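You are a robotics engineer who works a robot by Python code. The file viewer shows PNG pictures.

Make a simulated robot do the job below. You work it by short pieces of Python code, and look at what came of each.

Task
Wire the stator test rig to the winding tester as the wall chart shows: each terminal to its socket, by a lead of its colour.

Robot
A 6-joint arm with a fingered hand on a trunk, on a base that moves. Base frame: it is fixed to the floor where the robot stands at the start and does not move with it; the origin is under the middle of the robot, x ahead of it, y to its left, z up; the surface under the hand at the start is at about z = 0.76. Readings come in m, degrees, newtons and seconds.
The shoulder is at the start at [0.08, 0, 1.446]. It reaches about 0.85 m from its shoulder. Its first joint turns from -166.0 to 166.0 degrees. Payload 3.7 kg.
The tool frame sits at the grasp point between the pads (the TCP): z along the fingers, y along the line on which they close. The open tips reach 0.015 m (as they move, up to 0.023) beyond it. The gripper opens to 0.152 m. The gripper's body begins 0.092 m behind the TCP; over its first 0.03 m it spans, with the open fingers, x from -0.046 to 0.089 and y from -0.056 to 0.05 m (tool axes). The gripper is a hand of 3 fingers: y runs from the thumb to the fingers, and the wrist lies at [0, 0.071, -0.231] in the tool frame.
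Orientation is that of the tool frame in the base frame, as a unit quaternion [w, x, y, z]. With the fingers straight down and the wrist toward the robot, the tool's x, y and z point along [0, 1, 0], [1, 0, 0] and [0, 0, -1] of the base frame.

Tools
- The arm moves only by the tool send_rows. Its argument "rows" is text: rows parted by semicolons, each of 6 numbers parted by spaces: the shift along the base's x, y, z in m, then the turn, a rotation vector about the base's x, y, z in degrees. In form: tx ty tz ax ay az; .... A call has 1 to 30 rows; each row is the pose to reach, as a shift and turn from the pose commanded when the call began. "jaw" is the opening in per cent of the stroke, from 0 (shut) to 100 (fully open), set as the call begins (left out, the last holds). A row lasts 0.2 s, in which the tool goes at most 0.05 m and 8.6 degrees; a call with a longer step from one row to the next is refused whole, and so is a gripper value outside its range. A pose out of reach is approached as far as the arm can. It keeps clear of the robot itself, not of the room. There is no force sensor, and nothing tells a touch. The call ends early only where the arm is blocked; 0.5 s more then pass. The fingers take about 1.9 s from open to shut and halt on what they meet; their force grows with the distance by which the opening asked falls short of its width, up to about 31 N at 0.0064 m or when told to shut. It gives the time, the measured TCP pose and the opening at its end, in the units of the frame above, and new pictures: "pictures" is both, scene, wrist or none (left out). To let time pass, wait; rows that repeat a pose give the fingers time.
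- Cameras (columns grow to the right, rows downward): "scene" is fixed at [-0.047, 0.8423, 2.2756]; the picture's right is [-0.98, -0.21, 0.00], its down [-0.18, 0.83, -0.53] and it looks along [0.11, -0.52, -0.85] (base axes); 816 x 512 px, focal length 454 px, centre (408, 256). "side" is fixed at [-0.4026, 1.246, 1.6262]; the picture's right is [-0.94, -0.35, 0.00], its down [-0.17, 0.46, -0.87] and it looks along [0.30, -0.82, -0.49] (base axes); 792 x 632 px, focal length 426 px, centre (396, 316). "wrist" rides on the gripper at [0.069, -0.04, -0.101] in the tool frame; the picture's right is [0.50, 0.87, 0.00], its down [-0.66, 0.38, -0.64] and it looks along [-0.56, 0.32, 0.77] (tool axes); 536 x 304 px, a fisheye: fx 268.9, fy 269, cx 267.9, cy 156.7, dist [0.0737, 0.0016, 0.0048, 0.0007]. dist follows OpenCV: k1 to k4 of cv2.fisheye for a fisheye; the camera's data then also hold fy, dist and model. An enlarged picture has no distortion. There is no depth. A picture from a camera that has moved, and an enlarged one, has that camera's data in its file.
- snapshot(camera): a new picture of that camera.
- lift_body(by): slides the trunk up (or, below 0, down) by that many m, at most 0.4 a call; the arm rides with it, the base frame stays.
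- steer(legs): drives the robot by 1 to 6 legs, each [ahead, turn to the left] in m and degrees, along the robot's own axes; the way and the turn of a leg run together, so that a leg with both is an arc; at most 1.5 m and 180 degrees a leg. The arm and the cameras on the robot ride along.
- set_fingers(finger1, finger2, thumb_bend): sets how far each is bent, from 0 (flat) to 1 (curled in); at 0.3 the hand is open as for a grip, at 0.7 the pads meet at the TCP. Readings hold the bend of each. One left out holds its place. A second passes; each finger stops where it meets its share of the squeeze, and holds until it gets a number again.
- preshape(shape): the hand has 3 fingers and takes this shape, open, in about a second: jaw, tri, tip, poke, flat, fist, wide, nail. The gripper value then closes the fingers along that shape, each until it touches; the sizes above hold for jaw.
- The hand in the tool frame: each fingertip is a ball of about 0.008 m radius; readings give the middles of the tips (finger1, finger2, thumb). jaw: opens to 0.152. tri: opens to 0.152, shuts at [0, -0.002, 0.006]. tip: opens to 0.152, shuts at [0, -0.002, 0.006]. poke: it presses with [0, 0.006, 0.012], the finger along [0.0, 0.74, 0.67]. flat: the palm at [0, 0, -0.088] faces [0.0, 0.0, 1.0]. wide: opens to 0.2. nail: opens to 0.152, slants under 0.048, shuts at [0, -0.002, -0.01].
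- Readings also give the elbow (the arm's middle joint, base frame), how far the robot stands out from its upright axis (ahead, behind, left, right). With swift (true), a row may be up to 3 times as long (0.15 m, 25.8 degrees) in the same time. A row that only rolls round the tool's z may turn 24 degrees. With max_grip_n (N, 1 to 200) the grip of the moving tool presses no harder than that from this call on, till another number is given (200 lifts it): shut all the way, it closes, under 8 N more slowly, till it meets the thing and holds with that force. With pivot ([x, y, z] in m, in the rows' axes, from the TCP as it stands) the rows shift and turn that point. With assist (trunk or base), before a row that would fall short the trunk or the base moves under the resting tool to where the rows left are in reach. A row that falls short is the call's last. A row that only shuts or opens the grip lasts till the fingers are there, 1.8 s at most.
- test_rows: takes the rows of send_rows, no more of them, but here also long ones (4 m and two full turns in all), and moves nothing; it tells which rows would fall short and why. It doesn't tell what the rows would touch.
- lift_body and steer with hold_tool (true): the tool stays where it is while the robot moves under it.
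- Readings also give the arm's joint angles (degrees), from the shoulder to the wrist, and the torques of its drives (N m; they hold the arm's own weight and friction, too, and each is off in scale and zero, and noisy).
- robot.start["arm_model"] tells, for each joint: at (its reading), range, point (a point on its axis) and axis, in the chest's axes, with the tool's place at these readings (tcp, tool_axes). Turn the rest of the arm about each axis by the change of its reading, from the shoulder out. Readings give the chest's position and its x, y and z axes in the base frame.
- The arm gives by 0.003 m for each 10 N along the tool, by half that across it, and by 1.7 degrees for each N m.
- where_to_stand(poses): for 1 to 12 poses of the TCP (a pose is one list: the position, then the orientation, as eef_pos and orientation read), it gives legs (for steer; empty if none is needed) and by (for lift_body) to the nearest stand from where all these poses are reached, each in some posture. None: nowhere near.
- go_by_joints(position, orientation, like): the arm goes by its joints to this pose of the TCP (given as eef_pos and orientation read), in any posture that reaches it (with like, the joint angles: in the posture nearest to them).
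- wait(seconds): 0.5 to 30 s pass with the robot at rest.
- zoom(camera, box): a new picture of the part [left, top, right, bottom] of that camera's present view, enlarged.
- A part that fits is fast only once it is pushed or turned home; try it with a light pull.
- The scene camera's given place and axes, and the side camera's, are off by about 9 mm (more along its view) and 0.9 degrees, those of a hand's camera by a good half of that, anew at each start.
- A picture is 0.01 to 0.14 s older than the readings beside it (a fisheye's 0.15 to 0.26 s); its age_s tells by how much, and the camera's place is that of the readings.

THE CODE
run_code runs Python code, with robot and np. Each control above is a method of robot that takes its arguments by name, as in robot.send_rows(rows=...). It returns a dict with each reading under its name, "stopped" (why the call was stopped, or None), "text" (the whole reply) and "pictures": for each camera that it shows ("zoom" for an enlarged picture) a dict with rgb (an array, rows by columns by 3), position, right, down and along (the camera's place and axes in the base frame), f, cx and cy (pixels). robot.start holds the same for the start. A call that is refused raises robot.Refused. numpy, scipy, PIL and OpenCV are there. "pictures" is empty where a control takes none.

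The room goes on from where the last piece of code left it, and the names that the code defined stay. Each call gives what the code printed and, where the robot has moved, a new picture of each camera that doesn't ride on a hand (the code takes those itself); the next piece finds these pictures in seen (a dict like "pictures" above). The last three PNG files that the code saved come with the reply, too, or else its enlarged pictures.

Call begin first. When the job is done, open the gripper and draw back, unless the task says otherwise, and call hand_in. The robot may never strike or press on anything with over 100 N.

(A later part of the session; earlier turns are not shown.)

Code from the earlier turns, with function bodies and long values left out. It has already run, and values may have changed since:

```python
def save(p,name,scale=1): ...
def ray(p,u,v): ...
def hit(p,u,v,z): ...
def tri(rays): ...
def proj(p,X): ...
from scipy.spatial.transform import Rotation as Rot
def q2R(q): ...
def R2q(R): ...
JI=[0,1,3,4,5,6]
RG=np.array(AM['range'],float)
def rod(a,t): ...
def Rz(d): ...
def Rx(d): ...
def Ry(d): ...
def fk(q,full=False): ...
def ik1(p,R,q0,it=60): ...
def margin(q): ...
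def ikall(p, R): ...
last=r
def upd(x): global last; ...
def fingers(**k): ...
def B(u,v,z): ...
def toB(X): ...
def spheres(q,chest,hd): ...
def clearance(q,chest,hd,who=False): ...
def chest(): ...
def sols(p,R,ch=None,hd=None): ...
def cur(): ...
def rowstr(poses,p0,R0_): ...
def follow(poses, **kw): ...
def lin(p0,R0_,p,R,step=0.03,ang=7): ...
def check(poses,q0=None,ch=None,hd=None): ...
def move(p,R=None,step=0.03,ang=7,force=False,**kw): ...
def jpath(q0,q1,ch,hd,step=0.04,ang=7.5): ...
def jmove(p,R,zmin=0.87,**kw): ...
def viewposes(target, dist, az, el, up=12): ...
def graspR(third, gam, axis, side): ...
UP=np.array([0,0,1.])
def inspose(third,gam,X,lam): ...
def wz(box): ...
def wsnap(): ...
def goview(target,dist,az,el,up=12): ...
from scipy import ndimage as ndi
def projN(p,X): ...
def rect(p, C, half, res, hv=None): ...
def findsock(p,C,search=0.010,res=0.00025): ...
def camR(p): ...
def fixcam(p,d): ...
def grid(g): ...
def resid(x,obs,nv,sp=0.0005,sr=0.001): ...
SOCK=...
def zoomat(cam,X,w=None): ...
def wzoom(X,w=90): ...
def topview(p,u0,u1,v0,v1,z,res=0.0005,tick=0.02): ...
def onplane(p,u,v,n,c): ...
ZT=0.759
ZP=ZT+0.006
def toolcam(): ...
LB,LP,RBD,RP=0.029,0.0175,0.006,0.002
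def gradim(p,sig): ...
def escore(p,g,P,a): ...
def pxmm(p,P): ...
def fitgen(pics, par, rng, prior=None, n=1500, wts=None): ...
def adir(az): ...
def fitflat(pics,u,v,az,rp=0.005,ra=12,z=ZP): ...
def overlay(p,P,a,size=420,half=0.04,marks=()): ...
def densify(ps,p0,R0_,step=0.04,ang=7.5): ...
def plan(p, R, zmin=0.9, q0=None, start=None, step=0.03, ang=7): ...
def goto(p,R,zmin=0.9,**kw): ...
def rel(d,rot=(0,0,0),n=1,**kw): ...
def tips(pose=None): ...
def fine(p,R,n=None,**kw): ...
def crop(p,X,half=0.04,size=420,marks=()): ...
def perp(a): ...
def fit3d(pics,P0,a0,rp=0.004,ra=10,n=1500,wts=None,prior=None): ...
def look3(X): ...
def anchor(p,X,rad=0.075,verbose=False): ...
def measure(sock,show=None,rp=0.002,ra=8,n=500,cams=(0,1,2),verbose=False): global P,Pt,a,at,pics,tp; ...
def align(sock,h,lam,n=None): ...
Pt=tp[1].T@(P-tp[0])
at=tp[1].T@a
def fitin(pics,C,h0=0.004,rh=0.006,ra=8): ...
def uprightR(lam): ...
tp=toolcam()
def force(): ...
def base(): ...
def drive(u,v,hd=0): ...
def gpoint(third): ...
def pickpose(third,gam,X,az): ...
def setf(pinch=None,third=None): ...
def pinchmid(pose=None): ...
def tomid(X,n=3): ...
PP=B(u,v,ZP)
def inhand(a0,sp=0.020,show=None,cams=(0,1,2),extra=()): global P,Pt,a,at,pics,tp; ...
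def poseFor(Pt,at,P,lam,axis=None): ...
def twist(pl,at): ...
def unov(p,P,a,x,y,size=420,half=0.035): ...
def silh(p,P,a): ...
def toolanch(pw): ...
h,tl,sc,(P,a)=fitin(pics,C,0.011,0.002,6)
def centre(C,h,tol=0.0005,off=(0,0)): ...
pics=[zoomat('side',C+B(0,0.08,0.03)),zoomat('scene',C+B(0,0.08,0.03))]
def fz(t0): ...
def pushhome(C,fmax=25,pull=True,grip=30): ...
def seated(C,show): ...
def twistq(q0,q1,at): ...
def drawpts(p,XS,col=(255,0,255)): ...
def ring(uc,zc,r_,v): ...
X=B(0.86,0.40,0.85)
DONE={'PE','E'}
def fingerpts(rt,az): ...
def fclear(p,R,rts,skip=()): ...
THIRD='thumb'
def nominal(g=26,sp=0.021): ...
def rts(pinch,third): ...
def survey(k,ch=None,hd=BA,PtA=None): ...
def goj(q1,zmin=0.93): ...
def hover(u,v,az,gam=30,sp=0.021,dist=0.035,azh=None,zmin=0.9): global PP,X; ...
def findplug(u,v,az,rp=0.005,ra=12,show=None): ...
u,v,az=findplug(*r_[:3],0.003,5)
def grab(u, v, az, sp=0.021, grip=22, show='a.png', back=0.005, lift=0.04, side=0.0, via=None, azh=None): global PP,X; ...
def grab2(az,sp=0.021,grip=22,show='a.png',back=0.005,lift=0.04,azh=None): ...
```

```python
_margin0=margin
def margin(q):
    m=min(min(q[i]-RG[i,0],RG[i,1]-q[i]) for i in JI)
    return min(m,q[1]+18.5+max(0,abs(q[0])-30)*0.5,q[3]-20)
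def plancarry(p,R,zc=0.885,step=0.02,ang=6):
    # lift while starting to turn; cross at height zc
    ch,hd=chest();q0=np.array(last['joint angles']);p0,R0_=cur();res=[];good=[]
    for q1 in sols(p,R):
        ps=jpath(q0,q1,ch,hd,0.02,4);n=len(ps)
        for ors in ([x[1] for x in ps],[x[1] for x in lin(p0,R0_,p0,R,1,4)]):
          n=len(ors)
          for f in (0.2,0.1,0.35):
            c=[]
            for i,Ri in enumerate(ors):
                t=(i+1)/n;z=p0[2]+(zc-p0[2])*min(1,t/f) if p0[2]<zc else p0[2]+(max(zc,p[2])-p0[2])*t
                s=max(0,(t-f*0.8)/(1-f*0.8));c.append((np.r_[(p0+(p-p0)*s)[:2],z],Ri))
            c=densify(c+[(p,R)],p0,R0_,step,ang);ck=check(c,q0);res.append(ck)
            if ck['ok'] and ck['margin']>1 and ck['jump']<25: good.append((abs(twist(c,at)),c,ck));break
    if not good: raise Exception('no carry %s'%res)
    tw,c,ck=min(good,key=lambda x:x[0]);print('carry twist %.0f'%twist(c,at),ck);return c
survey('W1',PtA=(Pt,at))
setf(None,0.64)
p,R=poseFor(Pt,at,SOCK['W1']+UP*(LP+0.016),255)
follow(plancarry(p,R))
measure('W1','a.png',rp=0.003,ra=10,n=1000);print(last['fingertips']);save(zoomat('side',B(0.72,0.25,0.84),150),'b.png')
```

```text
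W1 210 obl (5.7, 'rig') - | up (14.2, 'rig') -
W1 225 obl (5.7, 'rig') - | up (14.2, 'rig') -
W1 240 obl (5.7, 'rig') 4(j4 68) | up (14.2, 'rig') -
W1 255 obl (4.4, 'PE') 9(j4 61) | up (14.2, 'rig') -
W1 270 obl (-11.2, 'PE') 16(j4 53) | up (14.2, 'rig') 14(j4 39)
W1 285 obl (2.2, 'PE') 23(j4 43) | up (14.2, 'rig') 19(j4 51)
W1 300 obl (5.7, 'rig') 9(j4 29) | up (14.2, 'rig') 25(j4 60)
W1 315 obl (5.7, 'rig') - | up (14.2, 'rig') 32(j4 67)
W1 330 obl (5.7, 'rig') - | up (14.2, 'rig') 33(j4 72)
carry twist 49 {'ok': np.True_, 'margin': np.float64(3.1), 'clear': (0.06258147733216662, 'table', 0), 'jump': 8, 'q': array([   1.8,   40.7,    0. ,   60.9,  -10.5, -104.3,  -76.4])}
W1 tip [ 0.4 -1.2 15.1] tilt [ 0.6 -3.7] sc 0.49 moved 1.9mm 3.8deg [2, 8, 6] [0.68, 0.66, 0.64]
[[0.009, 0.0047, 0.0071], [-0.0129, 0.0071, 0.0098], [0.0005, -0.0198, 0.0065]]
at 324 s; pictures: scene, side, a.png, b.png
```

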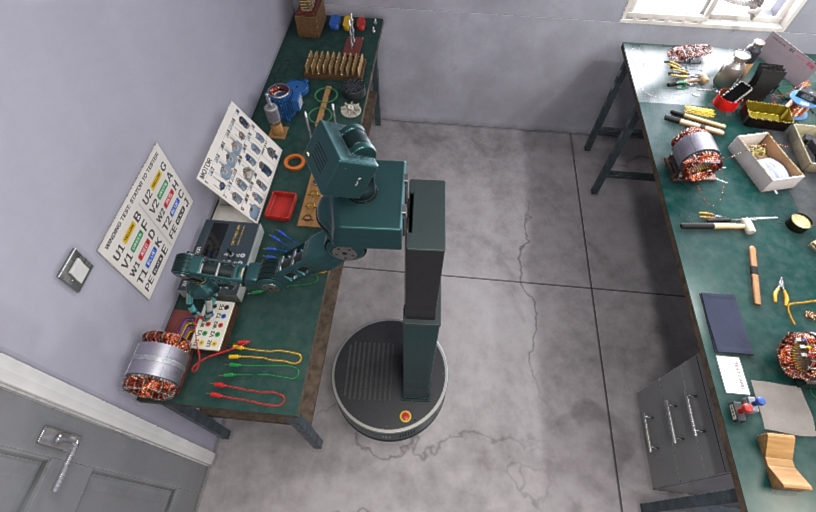

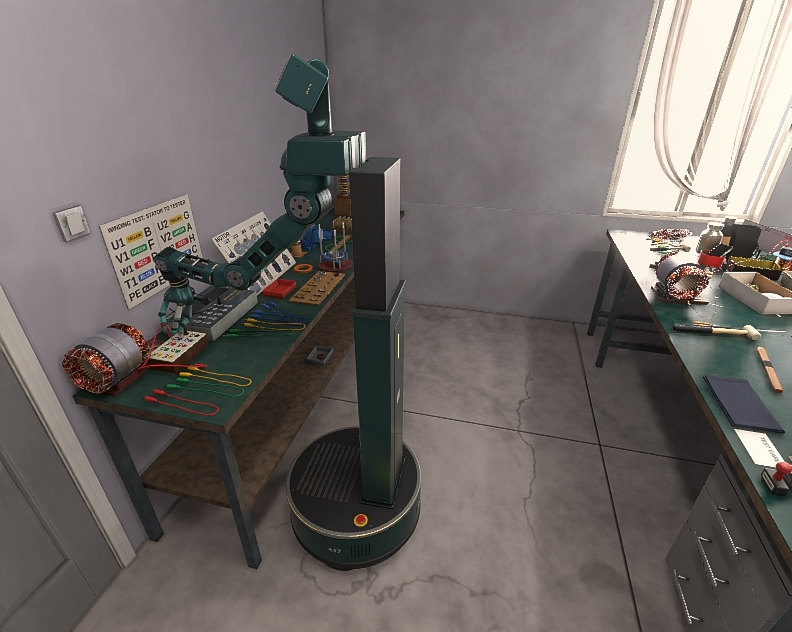

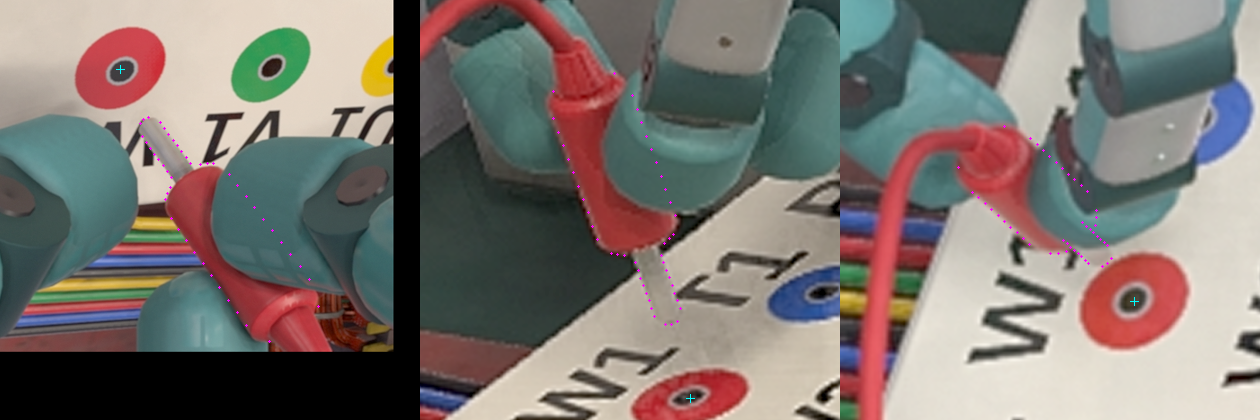

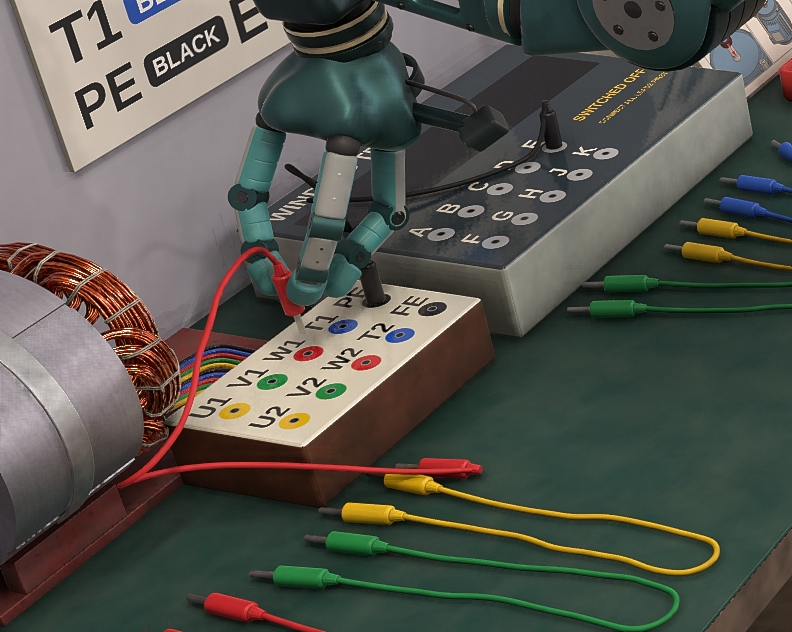

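```python
def enter(k,lam,show='a.png',depth=0.0135):
    C=SOCK[k]
    for i in range(3):
        align(k,0.008,lam);tip=measure(k,rp=0.0015,ra=4,n=300)
        if np.hypot(*tip[:2])<0.9 and np.degrees(np.arccos(-a[2]))<2.5: break
    ims=[overlay(p,P,a,260,0.03,[C]) for p in pics[:2]]
    z0=tp[0][2];t0=force()[1]
    rel(-B(tip[0],tip[1],tip[2]-2)*0.001,n=2);upd(robot.wait(seconds=0.5))
    for dz in (0.006,0.004,depth-0.008):
        rel([0,0,-dz],n=3);upd(robot.wait(seconds=0.5));print('tip z %.1f F %.1f'%(tip[2]+(np.mean([toolcam()[0][2],cur()[0][2]])-z0)*1000,fz(t0)),last['fingertips'][:2] if THIRD=='thumb' else last['fingertips'][1:])
        if dz==0.006: ims.append(overlay(anchor(wzoom(C+UP*0.015,130),C),C,-UP,260,0.03))
    ims+=[overlay(anchor(wzoom(C+UP*0.015,130),C),C,-UP,260,0.03),overlay(zoomat('side',C),C,-UP,260,0.03)]
    save(np.hstack(ims),show)
enter('W1',255)
```

```text
W1 tip [ 0.2 -1.5  7.8] tilt [-0.4 -0.7] sc 0.47 moved 1.1mm 0.9deg [2, 8, 6] [0.68, 0.66, 0.64]
W1 tip [-0.   0.   7.3] tilt [-0.4  0.4] sc 0.50 moved 1.2mm 0.3deg [2, 8, 6] [0.68, 0.66, 0.64]
tip z -3.7 F 1.0 [[0.009, 0.0047, 0.0071], [-0.0129, 0.0071, 0.0098]]
tip z -6.9 F 4.5 [[0.009, 0.0047, 0.0071], [-0.0129, 0.0071, 0.0098]]
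tip z -11.4 F 4.9 [[0.009, 0.0047, 0.0071], [-0.0129, 0.0071, 0.0098]]
at 331 s; pictures: scene, side, a.png
```

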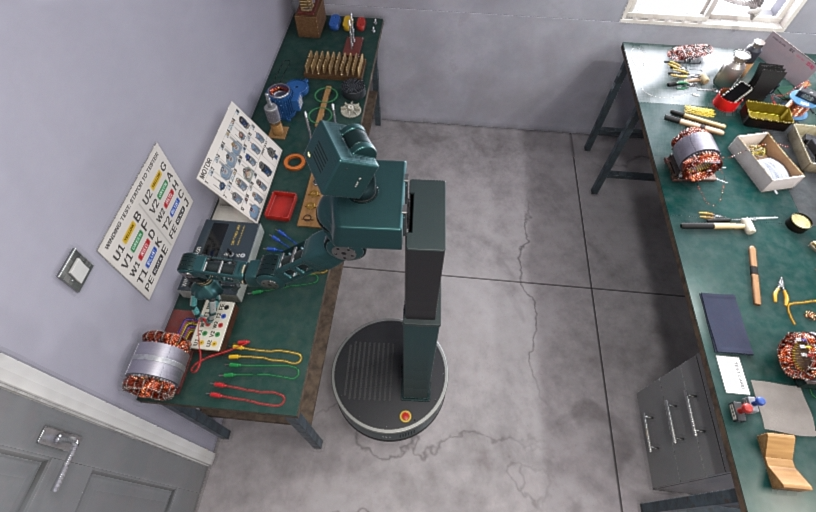

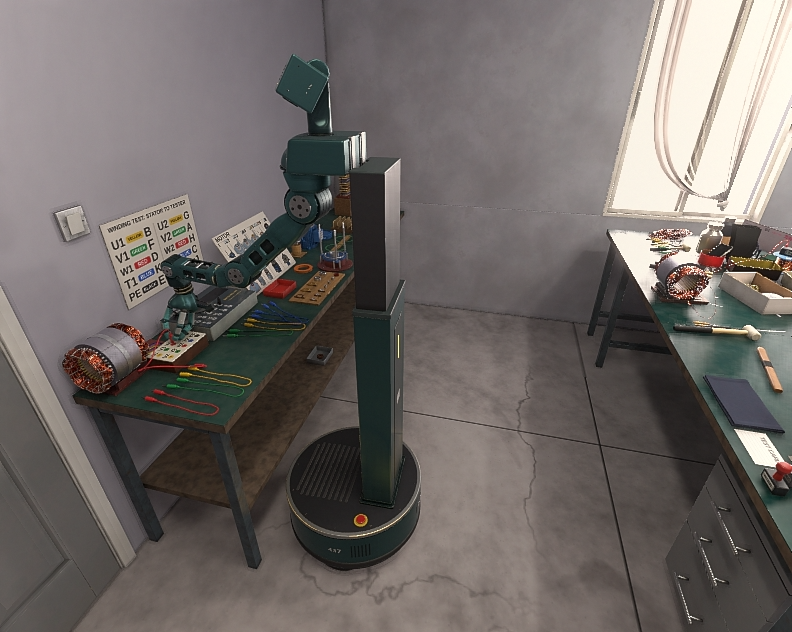

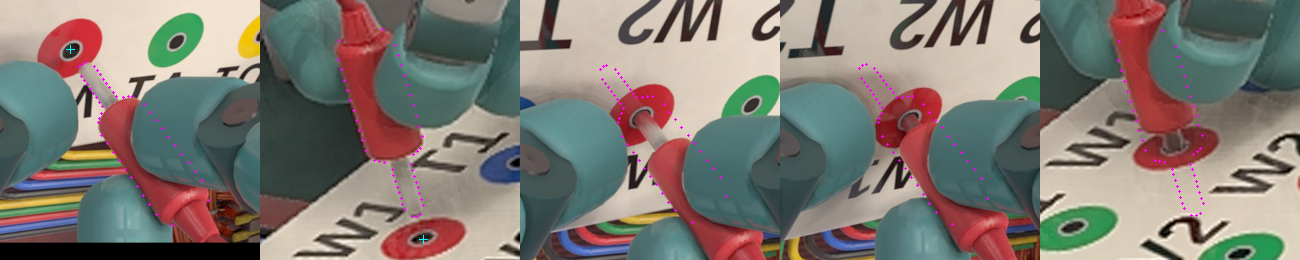

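```python
def ownclear(p,R,rt,C,gap):
    Ps,rr=zip(*[fingerpts(r_,az) for r_,az in zip(rt,(30,150,270))]);W=p+np.concatenate(Ps)@R.T;rr=np.concatenate(rr)
    d=np.linalg.norm((W-C)[:,:2],axis=1);dz=W[:,2]-C[2]-gap-0.03;dr=d-0.006
    return round(float((np.where((dr>0)&(dz>0),np.hypot(dr,dz),np.maximum(dr,dz))-rr).min())*1000,1)
def toupright(k,lam,gap=0.0062,bend=0.635,hop=0.006,dry=False):
    C=SOCK[k];g=np.array([0,0,0.006]);rt=[0.0225]*3
    if not dry: rel([0,0,0.002]);setf(bend,bend);upd(robot.wait(seconds=0.5))
    p0,R0_=toolcam();R=uprightR(lam);G0=p0+R0_@g;G1=C+UP*(gap+0.023);rv=Rot.from_matrix(R@R0_.T).as_rotvec();n=max(6,int(np.degrees(np.linalg.norm(rv))/5));ps=[]
    ps.append((p0+UP*hop*0.7,R0_))
    for i in range(1,n+1):
        t=i/n;Ri=Rot.from_rotvec(rv*t).as_matrix()@R0_;G=G0+(G1-G0)*min(1,t*2.5)+UP*hop;ps.append((G-Ri@g,Ri))
    ps.append((G1-R@g,R));ps=densify(ps,p0,R0_,0.015,6)
    ck=check(ps);fc=min(fclear(p,Ri,rt,[k]) for p,Ri in ps);oc=min(ownclear(p,Ri,rt,C,gap) for p,Ri in ps);print('upright',ck['ok'],ck.get('margin'),fc,oc)
    if dry: return
    if not ck['ok'] or fc[0]<-1 or oc<-1.5: raise Exception('upright refused')
    upd(robot.send_rows(rows=rowstr(ps,p0,R0_)))
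    return centre(C,gap+0.029)
pw=toupright('W1',300);C=SOCK['W1']
save(np.hstack([overlay(p,C+UP*0.006,-UP,360,0.04) for p in (pw,zoomat('side',C))]),'b.png')
pushhome(C)
rel([0,0,0],jaw=20);rel([0,0,0.025],n=2);seated(C,'a.png');DONE.add('W1')
```

```text
upright True 17.0 (-0.6, 'PE') 5.7
centre [-0.2  0.3  0.3] 4
grip [0.69, 0.69, 0.68] 0.0076 [[0.0088, 0.0049, 0.0054], [-0.0108, 0.0063, 0.0047], [0.0005, -0.009, 0.0052]]
[(4, 8, [-0.1, -0.2, -1.4]), (8, 11, [-0.1, -0.2, -3.6]), (12, 17, [0.4, -0.5, -4.1]), (15, 17, [0.2, -1.1, -8.7]), (18, 20, [-0.0, -0.6, -10.2]), (21, 24, [-0.3, -0.3, -9.9]), (24, 31, [-0.1, -0.4, -10.3])]
drop 8.1, unloaded F -4.8 z -8.9; pull F -12.7 rise 2.5
at 353 s; pictures: scene, side, b.png, a.png
```

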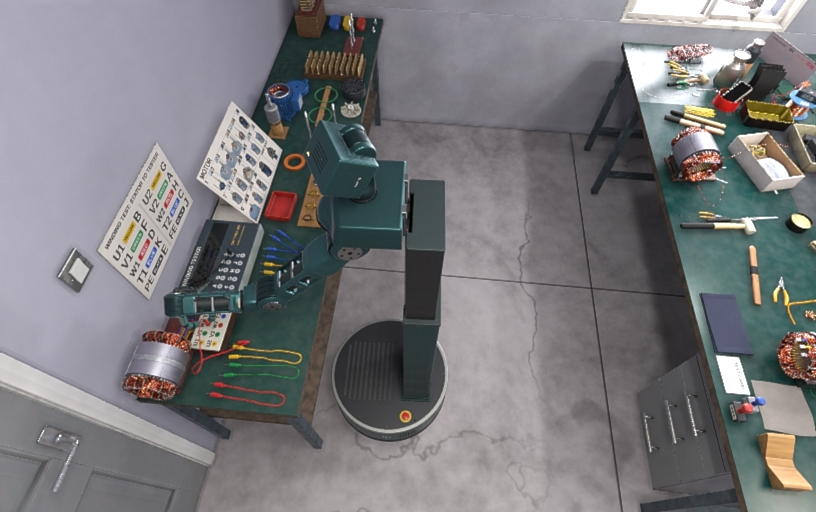

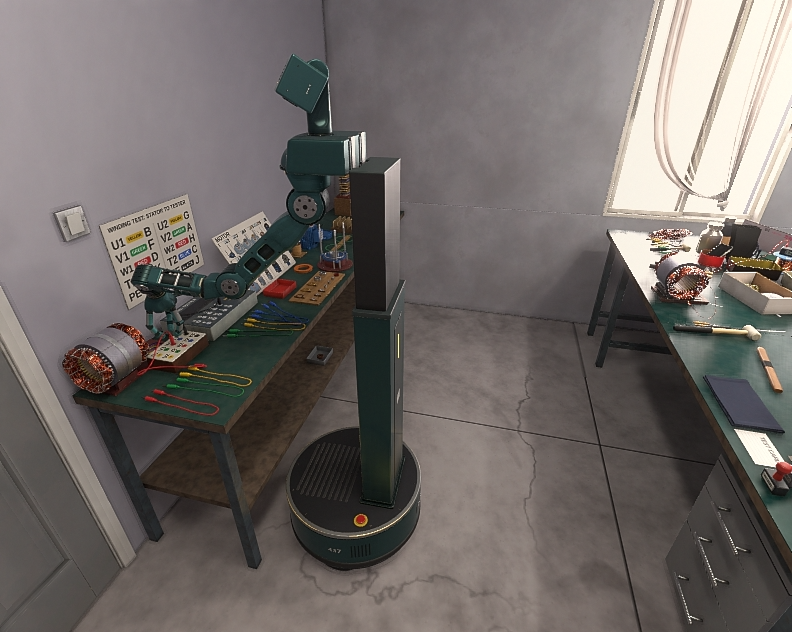

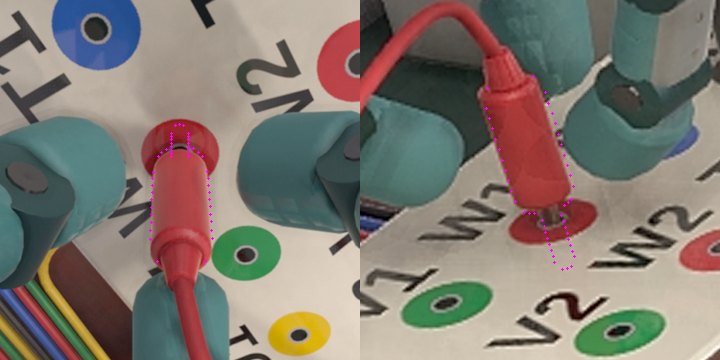

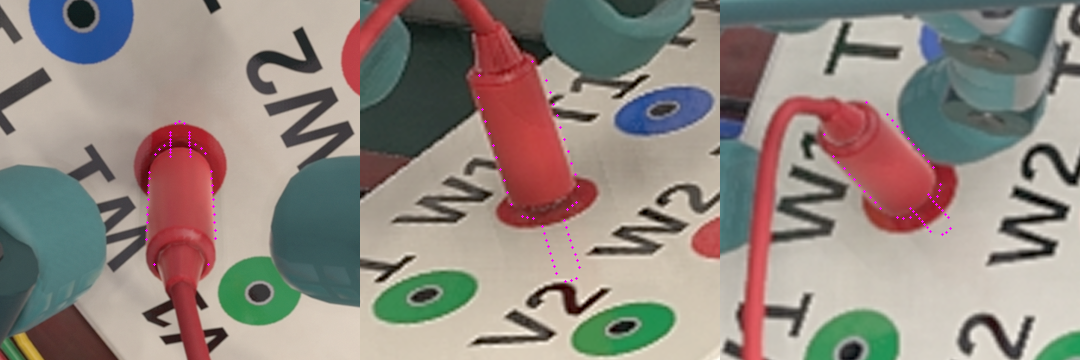

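```python
sA=zoomat('side',C)
rel([0,0,-0.025],n=3);centre(C,0.030)
def pushhome(C,fmax=24,grip=30,fclick=None):
    rel([0,0,0],jaw=0,max_grip_n=grip);upd(robot.wait(seconds=0.5));print('grip',last['bend'],last['gripper_width'])
    pos=lambda:np.mean([toolcam()[0],cur()[0]],0)
    t0=force()[1];p0=pos();cmd=0;log=[];lat=np.zeros(3)
    while cmd<0.036:
        dz=0.004 if cmd<0.012 else 0.003;d=np.zeros(3)
        if cmd>=0.008: d=B(-0.0003,0,0)
        rel(d+[0,0,-dz],n=2);cmd+=dz;lat+=d;F=fz(t0);e=toB(pos()-p0)*1000;log.append('%d:%dN/%.1f'%(round(cmd*1000),round(F),e[2]))
        if F>fmax and (fclick is None or -e[2]>fclick or F>fmax+10): break
    print(' '.join(log),'lat',e[:2].round(1))
    drop=-e[2]/1000-F*0.00005
    rel(-lat+[0,0,cmd-drop-0.003],n=4);upd(robot.wait(seconds=0.5));print('drop %.1f, unloaded F %.1f z %.1f'%(drop*1000,fz(t0),(pos()[2]-p0[2])*1000))
pushhome(C,20)
rel([0,0,0],jaw=20);rel([0,0,0.028],n=2);upd(robot.wait(seconds=0.5));sB=zoomat('side',C)
save(np.hstack([overlay(p,C_,-UP,420,0.028) for p,C_ in ((sA,C),(sB,C),(zoomat('side',SOCK['E']),SOCK['E']))]),'a.png')
```

```text
centre [-0.4 -0.2  1.5] 4
grip [0.69, 0.69, 0.68] 0.0073
4:17N/0.3 8:22N/-1.9 lat [-0.1 -1.2]
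drop 0.8, unloaded F 16.7 z -2.1
at 365 s; pictures: scene, side, a.png
```

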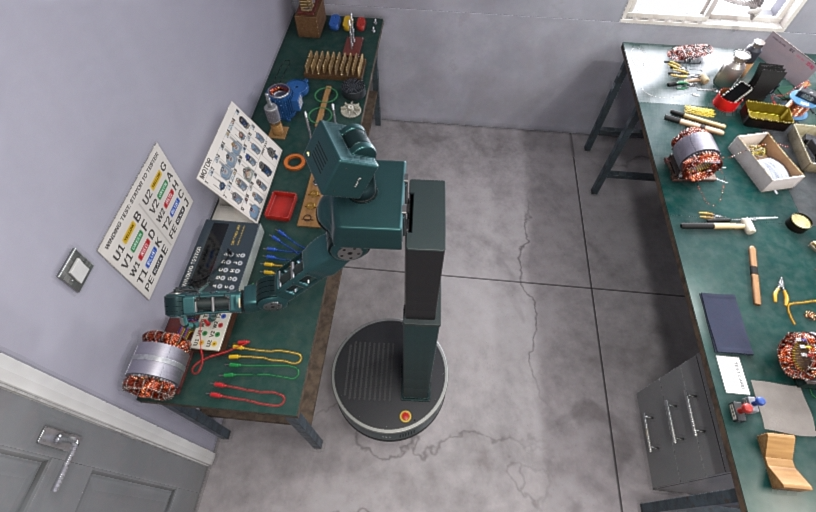

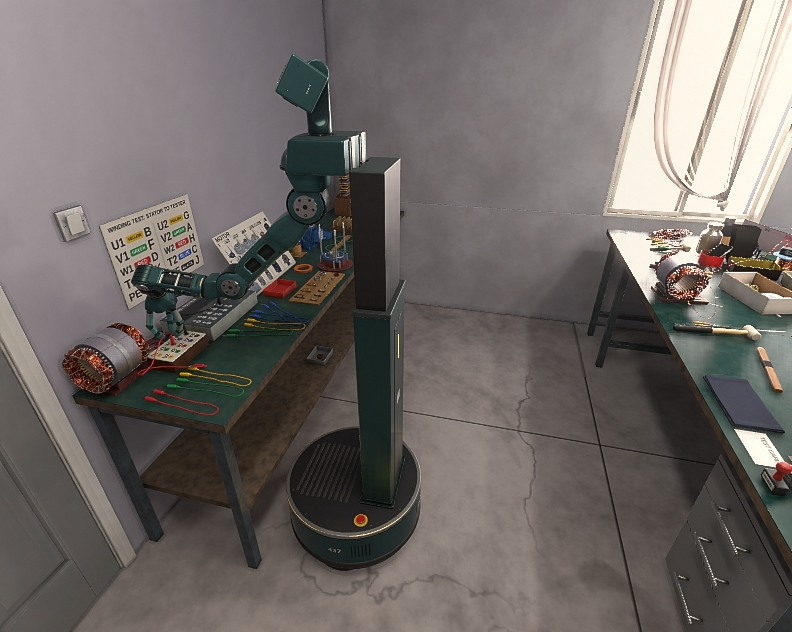

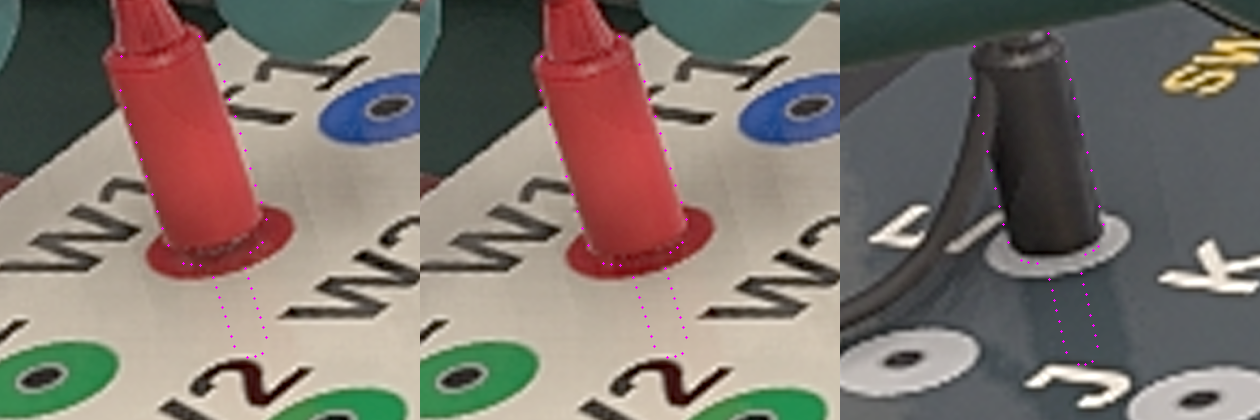

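```python
rel([0,0,0.07],n=4);upd(robot.wait(seconds=0.5))
X=B(0.68,0.34,0.78);s1=zoomat('side',X);s2=zoomat('scene',X)
save(s1,'a.png');save(topview(s2,0.60,0.82,0.22,0.48,ZP,0.0003,0.02),'b.png')
```

```text
at 367 s; pictures: scene, side, a.png, b.png
```

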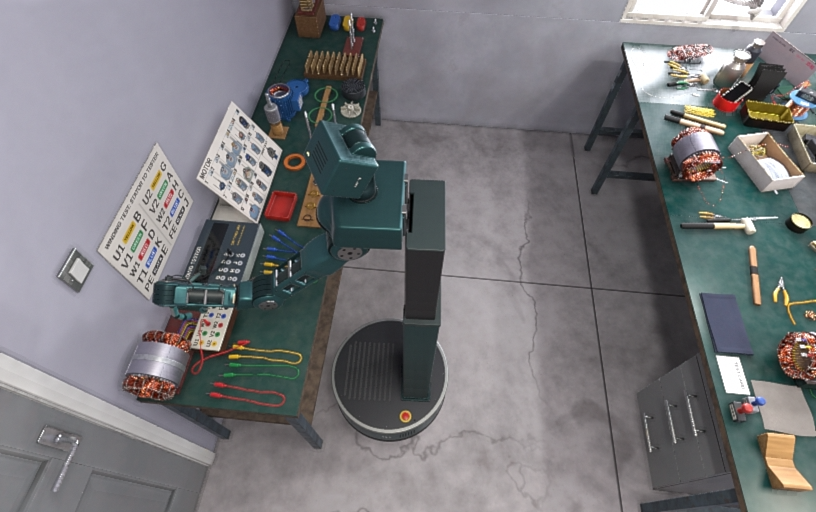

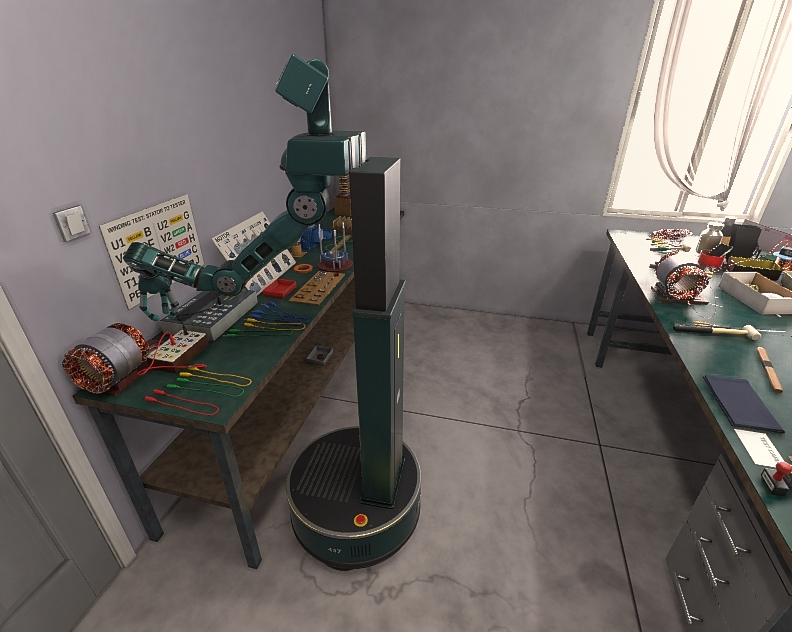

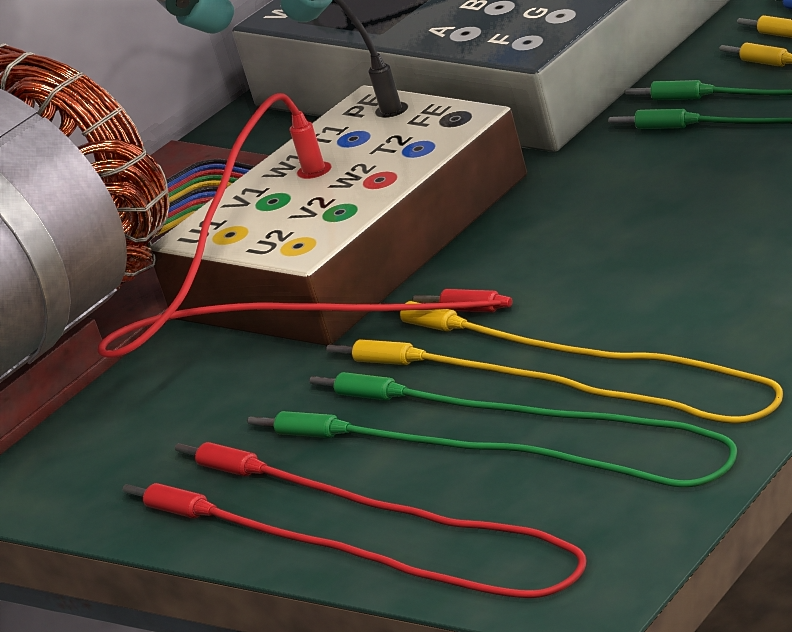

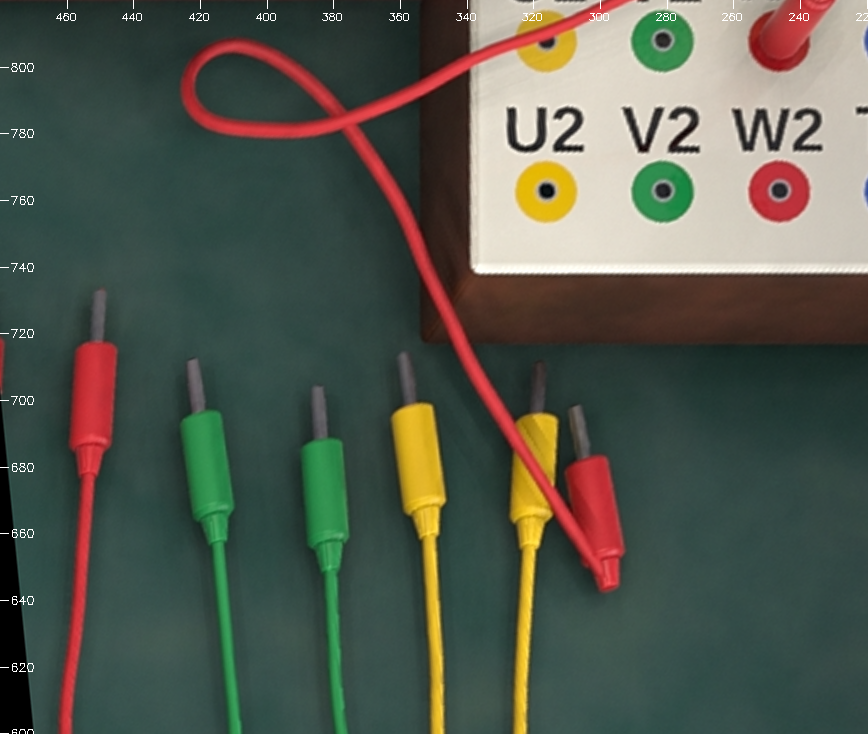

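```python
def cmask(p,col):
    f=p['rgb'].astype(np.float32);r_,g,b=f[...,0],f[...,1],f[...,2];s=r_+g+b+20
    m={'red':(r_-np.maximum(g,b))/s*3,'green':(g-np.maximum(r_,b))/s*3,'blue':(b-np.maximum(r_,g))/s*3,'yellow':(np.minimum(r_,g)-b)/s*3,'black':(70-np.maximum(np.maximum(r_,g),b))/40}[col]
    return ndi.gaussian_filter(m,1.2)
def cable3d(s_from,s_other,uv_at_ZP,col,zmax=0.95):
    # points given in the top view (plane ZP) of s_from; search the height that lands on the colour in s_other
    m=cmask(s_other,col);out=[]
    for u_,v_ in uv_at_ZP:
        o=np.array(s_from['position']);X0=B(u_,v_,ZP);zs_=np.arange(ZT,zmax,0.0005);XS=o+(X0-o)*((zs_-o[2])/(X0[2]-o[2]))[:,None]
        px=projN(s_other,XS);val=ndi.map_coordinates(m,[px[:,1],px[:,0]],order=1)
        pk=[i for i in range(1,len(val)-1) if val[i]>val[i-1] and val[i]>=val[i+1] and val[i]>0.6*val.max()]
        print((u_,v_),[(toB(XS[i]).round(4).tolist(),round(float(val[i]),2)) for i in pk[:4]]);out.append(XS[val.argmax()])
    return out
cp=cable3d(s2,s1,[(0.665,0.310),(0.680,0.3195),(0.695,0.329),(0.710,0.338),(0.730,0.347),(0.760,0.359)],'red')
```

```text
(0.665, 0.31) [([0.6644, 0.3105, 0.7665], 1.7), ([0.6611, 0.3133, 0.7745], 1.49), ([0.6587, 0.3154, 0.7805], 1.45)]
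(0.68, 0.3195) [([0.6766, 0.3222, 0.773], 1.32)]
(0.695, 0.329) [([0.6892, 0.3335, 0.7785], 1.29), ([0.6401, 0.372, 0.893], 1.24)]
(0.71, 0.338) [([0.7019, 0.3441, 0.7835], 1.33)]
(0.73, 0.347) [([0.7194, 0.3546, 0.7885], 1.32), ([0.7176, 0.3559, 0.7925], 1.29)]
(0.76, 0.359) [([0.7468, 0.3679, 0.793], 1.34), ([0.7446, 0.3693, 0.7975], 1.34), ([0.6903, 0.4056, 0.9125], 1.34), ([0.6858, 0.4086, 0.922], 1.28)]
at 367 s; pictures: none, as the robot has not moved
```

```python
Xc=cp[2];g=np.array([0,0,0.006])
for lam in (123,135,290,303):
    R=uprightR(lam);p=Xc+UP*0.002-R@g;print(lam,fclear(p,R,[0.017]*3),[q.round() for q in sols(p,R)],[[q.round() for q in sols(B(0.63,0.25,0.82),uprightR(lam+d))] for d in (60,90)])
```

```text
123 (-9.8, 'rig') [array([  -7.,   33.,    0.,   57.,   38., -105.,   72.])] [[], []]
135 (-9.8, 'rig') [array([  -8.,   36.,    0.,   51.,   34., -109.,   61.])] [[], []]
290 (0.4, 'rig') [array([-24.,  29.,   0.,  65., -40., -97., -87.])] [[array([ -10.,    4.,    0.,  109.,  -15.,  -76., -158.])], [array([ -3.,   3.,   0., 110.,   9., -74., 167.])]]
303 (-0.6, 'rig') [array([-24.,  25.,   0.,  70., -40., -91., -98.])] [[], [array([ -1.,   4.,   0., 109.,  19., -77., 152.])]]
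at 367 s; pictures: none, as the robot has not moved
```

```python
Xc=cp[1]*0.25+cp[2]*0.75;R=rod(adir(213+90),np.radians(10))@uprightR(295);p=Xc+UP*0.003-R@g;print(toB(R[:,2]),fclear(p,R,[0.017]*3))
rel([0,0,0],jaw=13,max_grip_n=10);print(last['fingertips'])
goto(p+UP*0.06,R,0.91);upd(robot.wait(seconds=0.5));fine(p+UP*0.02,R);upd(robot.wait(seconds=0.5));fine(p,R,n=4);upd(robot.wait(seconds=0.5));print(toB(toolcam()[0]-p)*1000)
i0=crop(wzoom(Xc,130),Xc,0.04,330,[Xc])
rel([0,0,0],jaw=0);upd(robot.wait(seconds=0.5));print(last['gripper_width'],last['fingertips'])
i1=crop(wzoom(Xc,130),Xc,0.04,330)
rel(UP*0.03-adir(0)*0.01,n=4);upd(robot.wait(seconds=0.5))
save(np.hstack([i0,i1,crop(zoomat('side',Xc),Xc+UP*0.02,0.07,330)]),'a.png',1.2)
```

```text
[ 0.1456  0.0946 -0.9848] (8.0, 'rig')
[[0.0113, 0.007, 0.0028], [-0.0108, 0.0066, 0.0035], [-0.0001, -0.0155, 0.0036]]
[-0.7847  0.2325 -2.3415]
0.0001 [[0.0047, 0.0034, 0.0067], [-0.004, 0.0026, 0.0071], [-0.0003, -0.0105, 0.0065]]
at 378 s; pictures: scene, side, a.png
```

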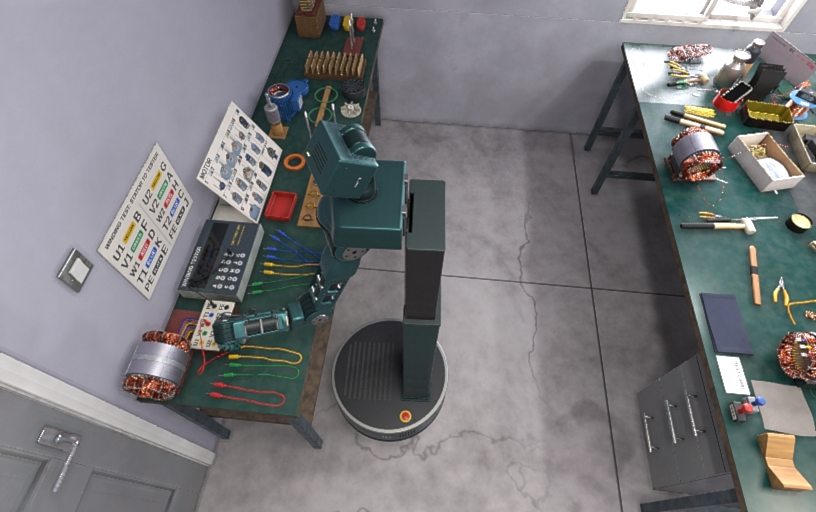

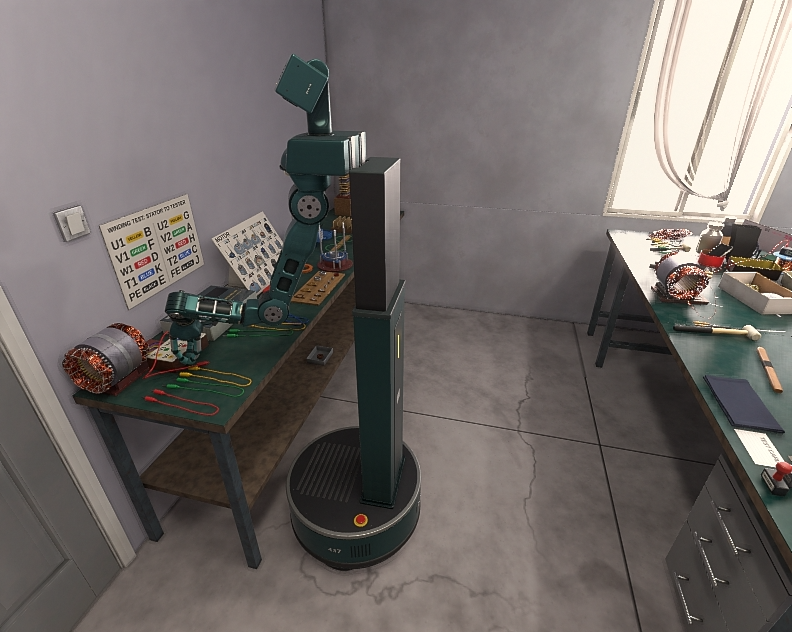

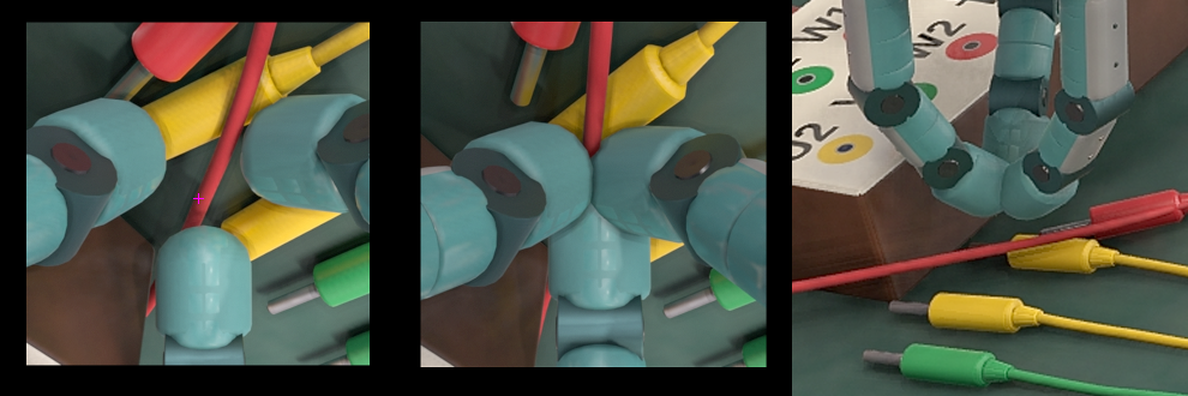

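```python
rel(UP*0.08,n=4);move(cur()[0]+B(0.0,-0.12,0.0));upd(robot.wait(seconds=0.5))
X=B(0.68,0.32,0.78);s1=zoomat('side',X);s2=zoomat('scene',X)
save(topview(s2,0.60,0.80,0.22,0.46,ZP,0.0003,0.02),'b.png')
```

```text
at 381 s; pictures: scene, side, b.png
```

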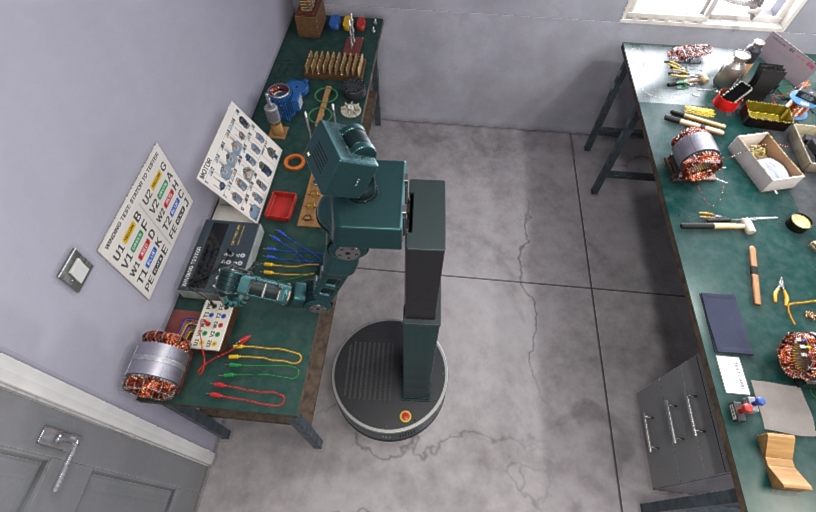

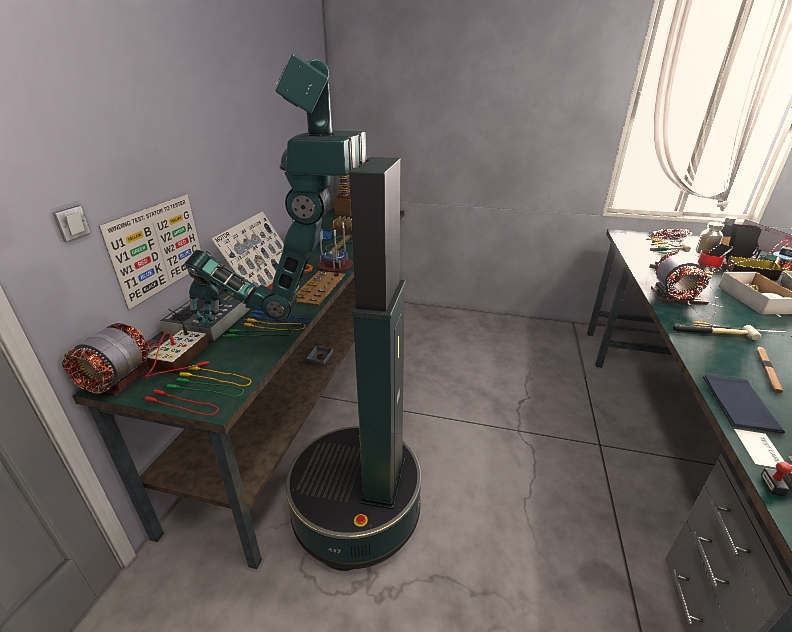

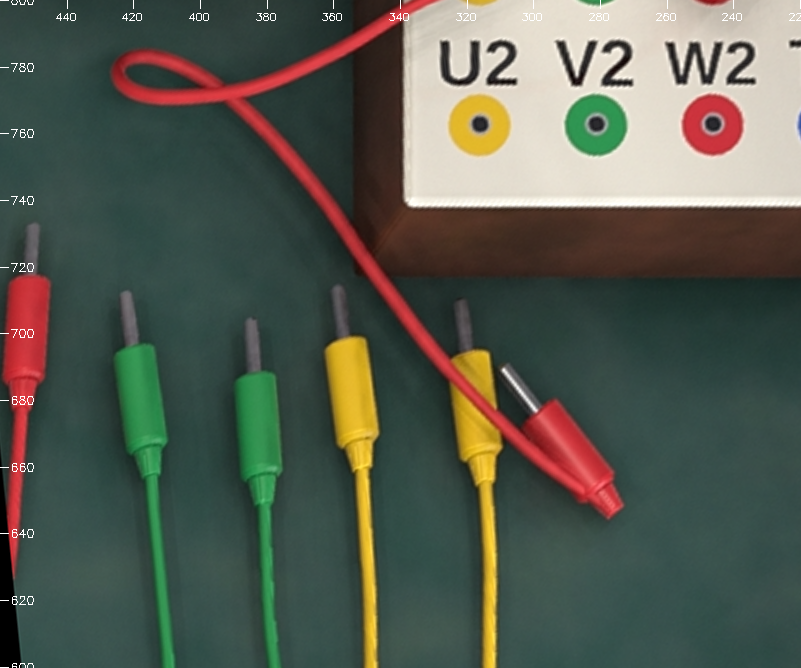

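```python
u,v,az=findplug(0.677,0.2975,38)
def toppose(X,az,lean=0):
    R=rod(adir(az+90),np.radians(lean))@uprightR(az+180);return X-R@np.array([0,0.0075,0.006]),R
PP=B(u,v,ZP);X=PP-adir(az)*0.0235;X[2]=ZT+0.0095
p,R=toppose(X,az);print(fclear(p,R,[0.018,0.018,0.035]))
ch,hd=chest()
for zt in (1.32,1.38,1.44): print(zt,[[q.round() for q in sols(p+UP*dz,R,np.r_[ch[:2],zt],hd)] for dz in (0,0.06,0.12)])
```

```text
plug [ 0.6762  0.2983 37.9977  0.6955]
(0.5, 'table')
1.32 [[], [], []]
1.38 [[array([ -13.,   38.,    0.,   31.,  -14., -106.,  -21.])], [], []]
1.44 [[], [array([ -13.,   38.,    0.,   31.,  -14., -106.,  -21.])], []]
at 381 s; pictures: 839_zoom.png, 840_zoom.png
```

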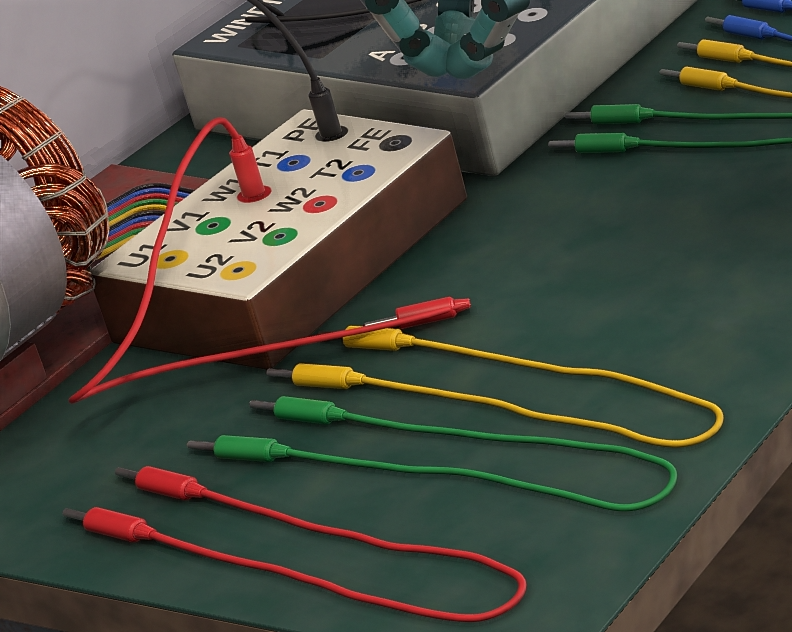

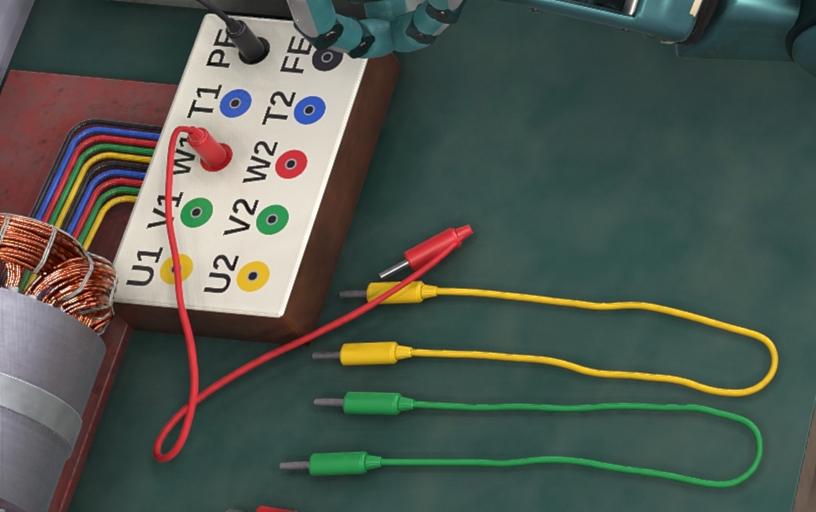

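```python
THIRD='finger1'
def toppose(X,az,lean=0):
    R=rod(adir(az+90),np.radians(lean))@uprightR(az+180);return X-R@(Rz(0 if THIRD=='thumb' else 120)@np.array([0,0.0075,0.006])),R
p,R=toppose(X,az);print([q.round() for q in sols(p,R)],fclear(p,R,[0.035,0.018,0.018]))
setf(0.56,0.56);setf(0.645,0.56);upd(robot.wait(seconds=1));print(last['bend'],last['fingertips'])
goto(p+UP*0.07,R,0.9);upd(robot.wait(seconds=0.5));fine(p+UP*0.025,R)
tomid(X+UP*0.012);tomid(X+UP*0.001);upd(robot.wait(seconds=0.5));print((toB(pinchmid()-X)*1000).round(1),last['joint torques'])
def trio(X,half=0.05,size=330): return np.hstack([crop(p,X,half,size) for p in (wzoom(X,140),zoomat('side',X),zoomat('scene',X))])
i0=trio(PP)
rel([0,0,-0.001],max_grip_n=4);fingers(finger2=0.71,thumb_bend=0.69);upd(robot.wait(seconds=2));print(last['bend'],last['fingertips'])
rel(UP*0.02+adir(az)*0.005,n=5);upd(robot.wait(seconds=1));print(last['bend'],last['fingertips'])
save(np.vstack([i0,trio(PP+UP*0.01)]),'a.png',1.2)
```

```text
[array([ -16.,    8.,    0.,   93.,  -26.,  -71., -137.])] (0.5, 'table')
[0.56, 0.64, 0.64] [[0.0313, 0.0176, 0.0056], [-0.0171, 0.0096, 0.0059], [-0.0007, -0.02, 0.0062]]
[-0.5 -1.6  2.6] [0.85, 10.2, -0.06, 7.0, -0.28, 0.44, 0.04]
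[0.56, 0.65, 0.69] [[0.0313, 0.0176, 0.0056], [-0.0145, 0.0073, 0.0077], [0.0002, -0.0106, 0.0061]]
[0.56, 0.66, 0.69] [[0.0313, 0.0176, 0.0056], [-0.0127, 0.0077, 0.0081], [0.0002, -0.0106, 0.0061]]
at 398 s; pictures: scene, side, a.png
```

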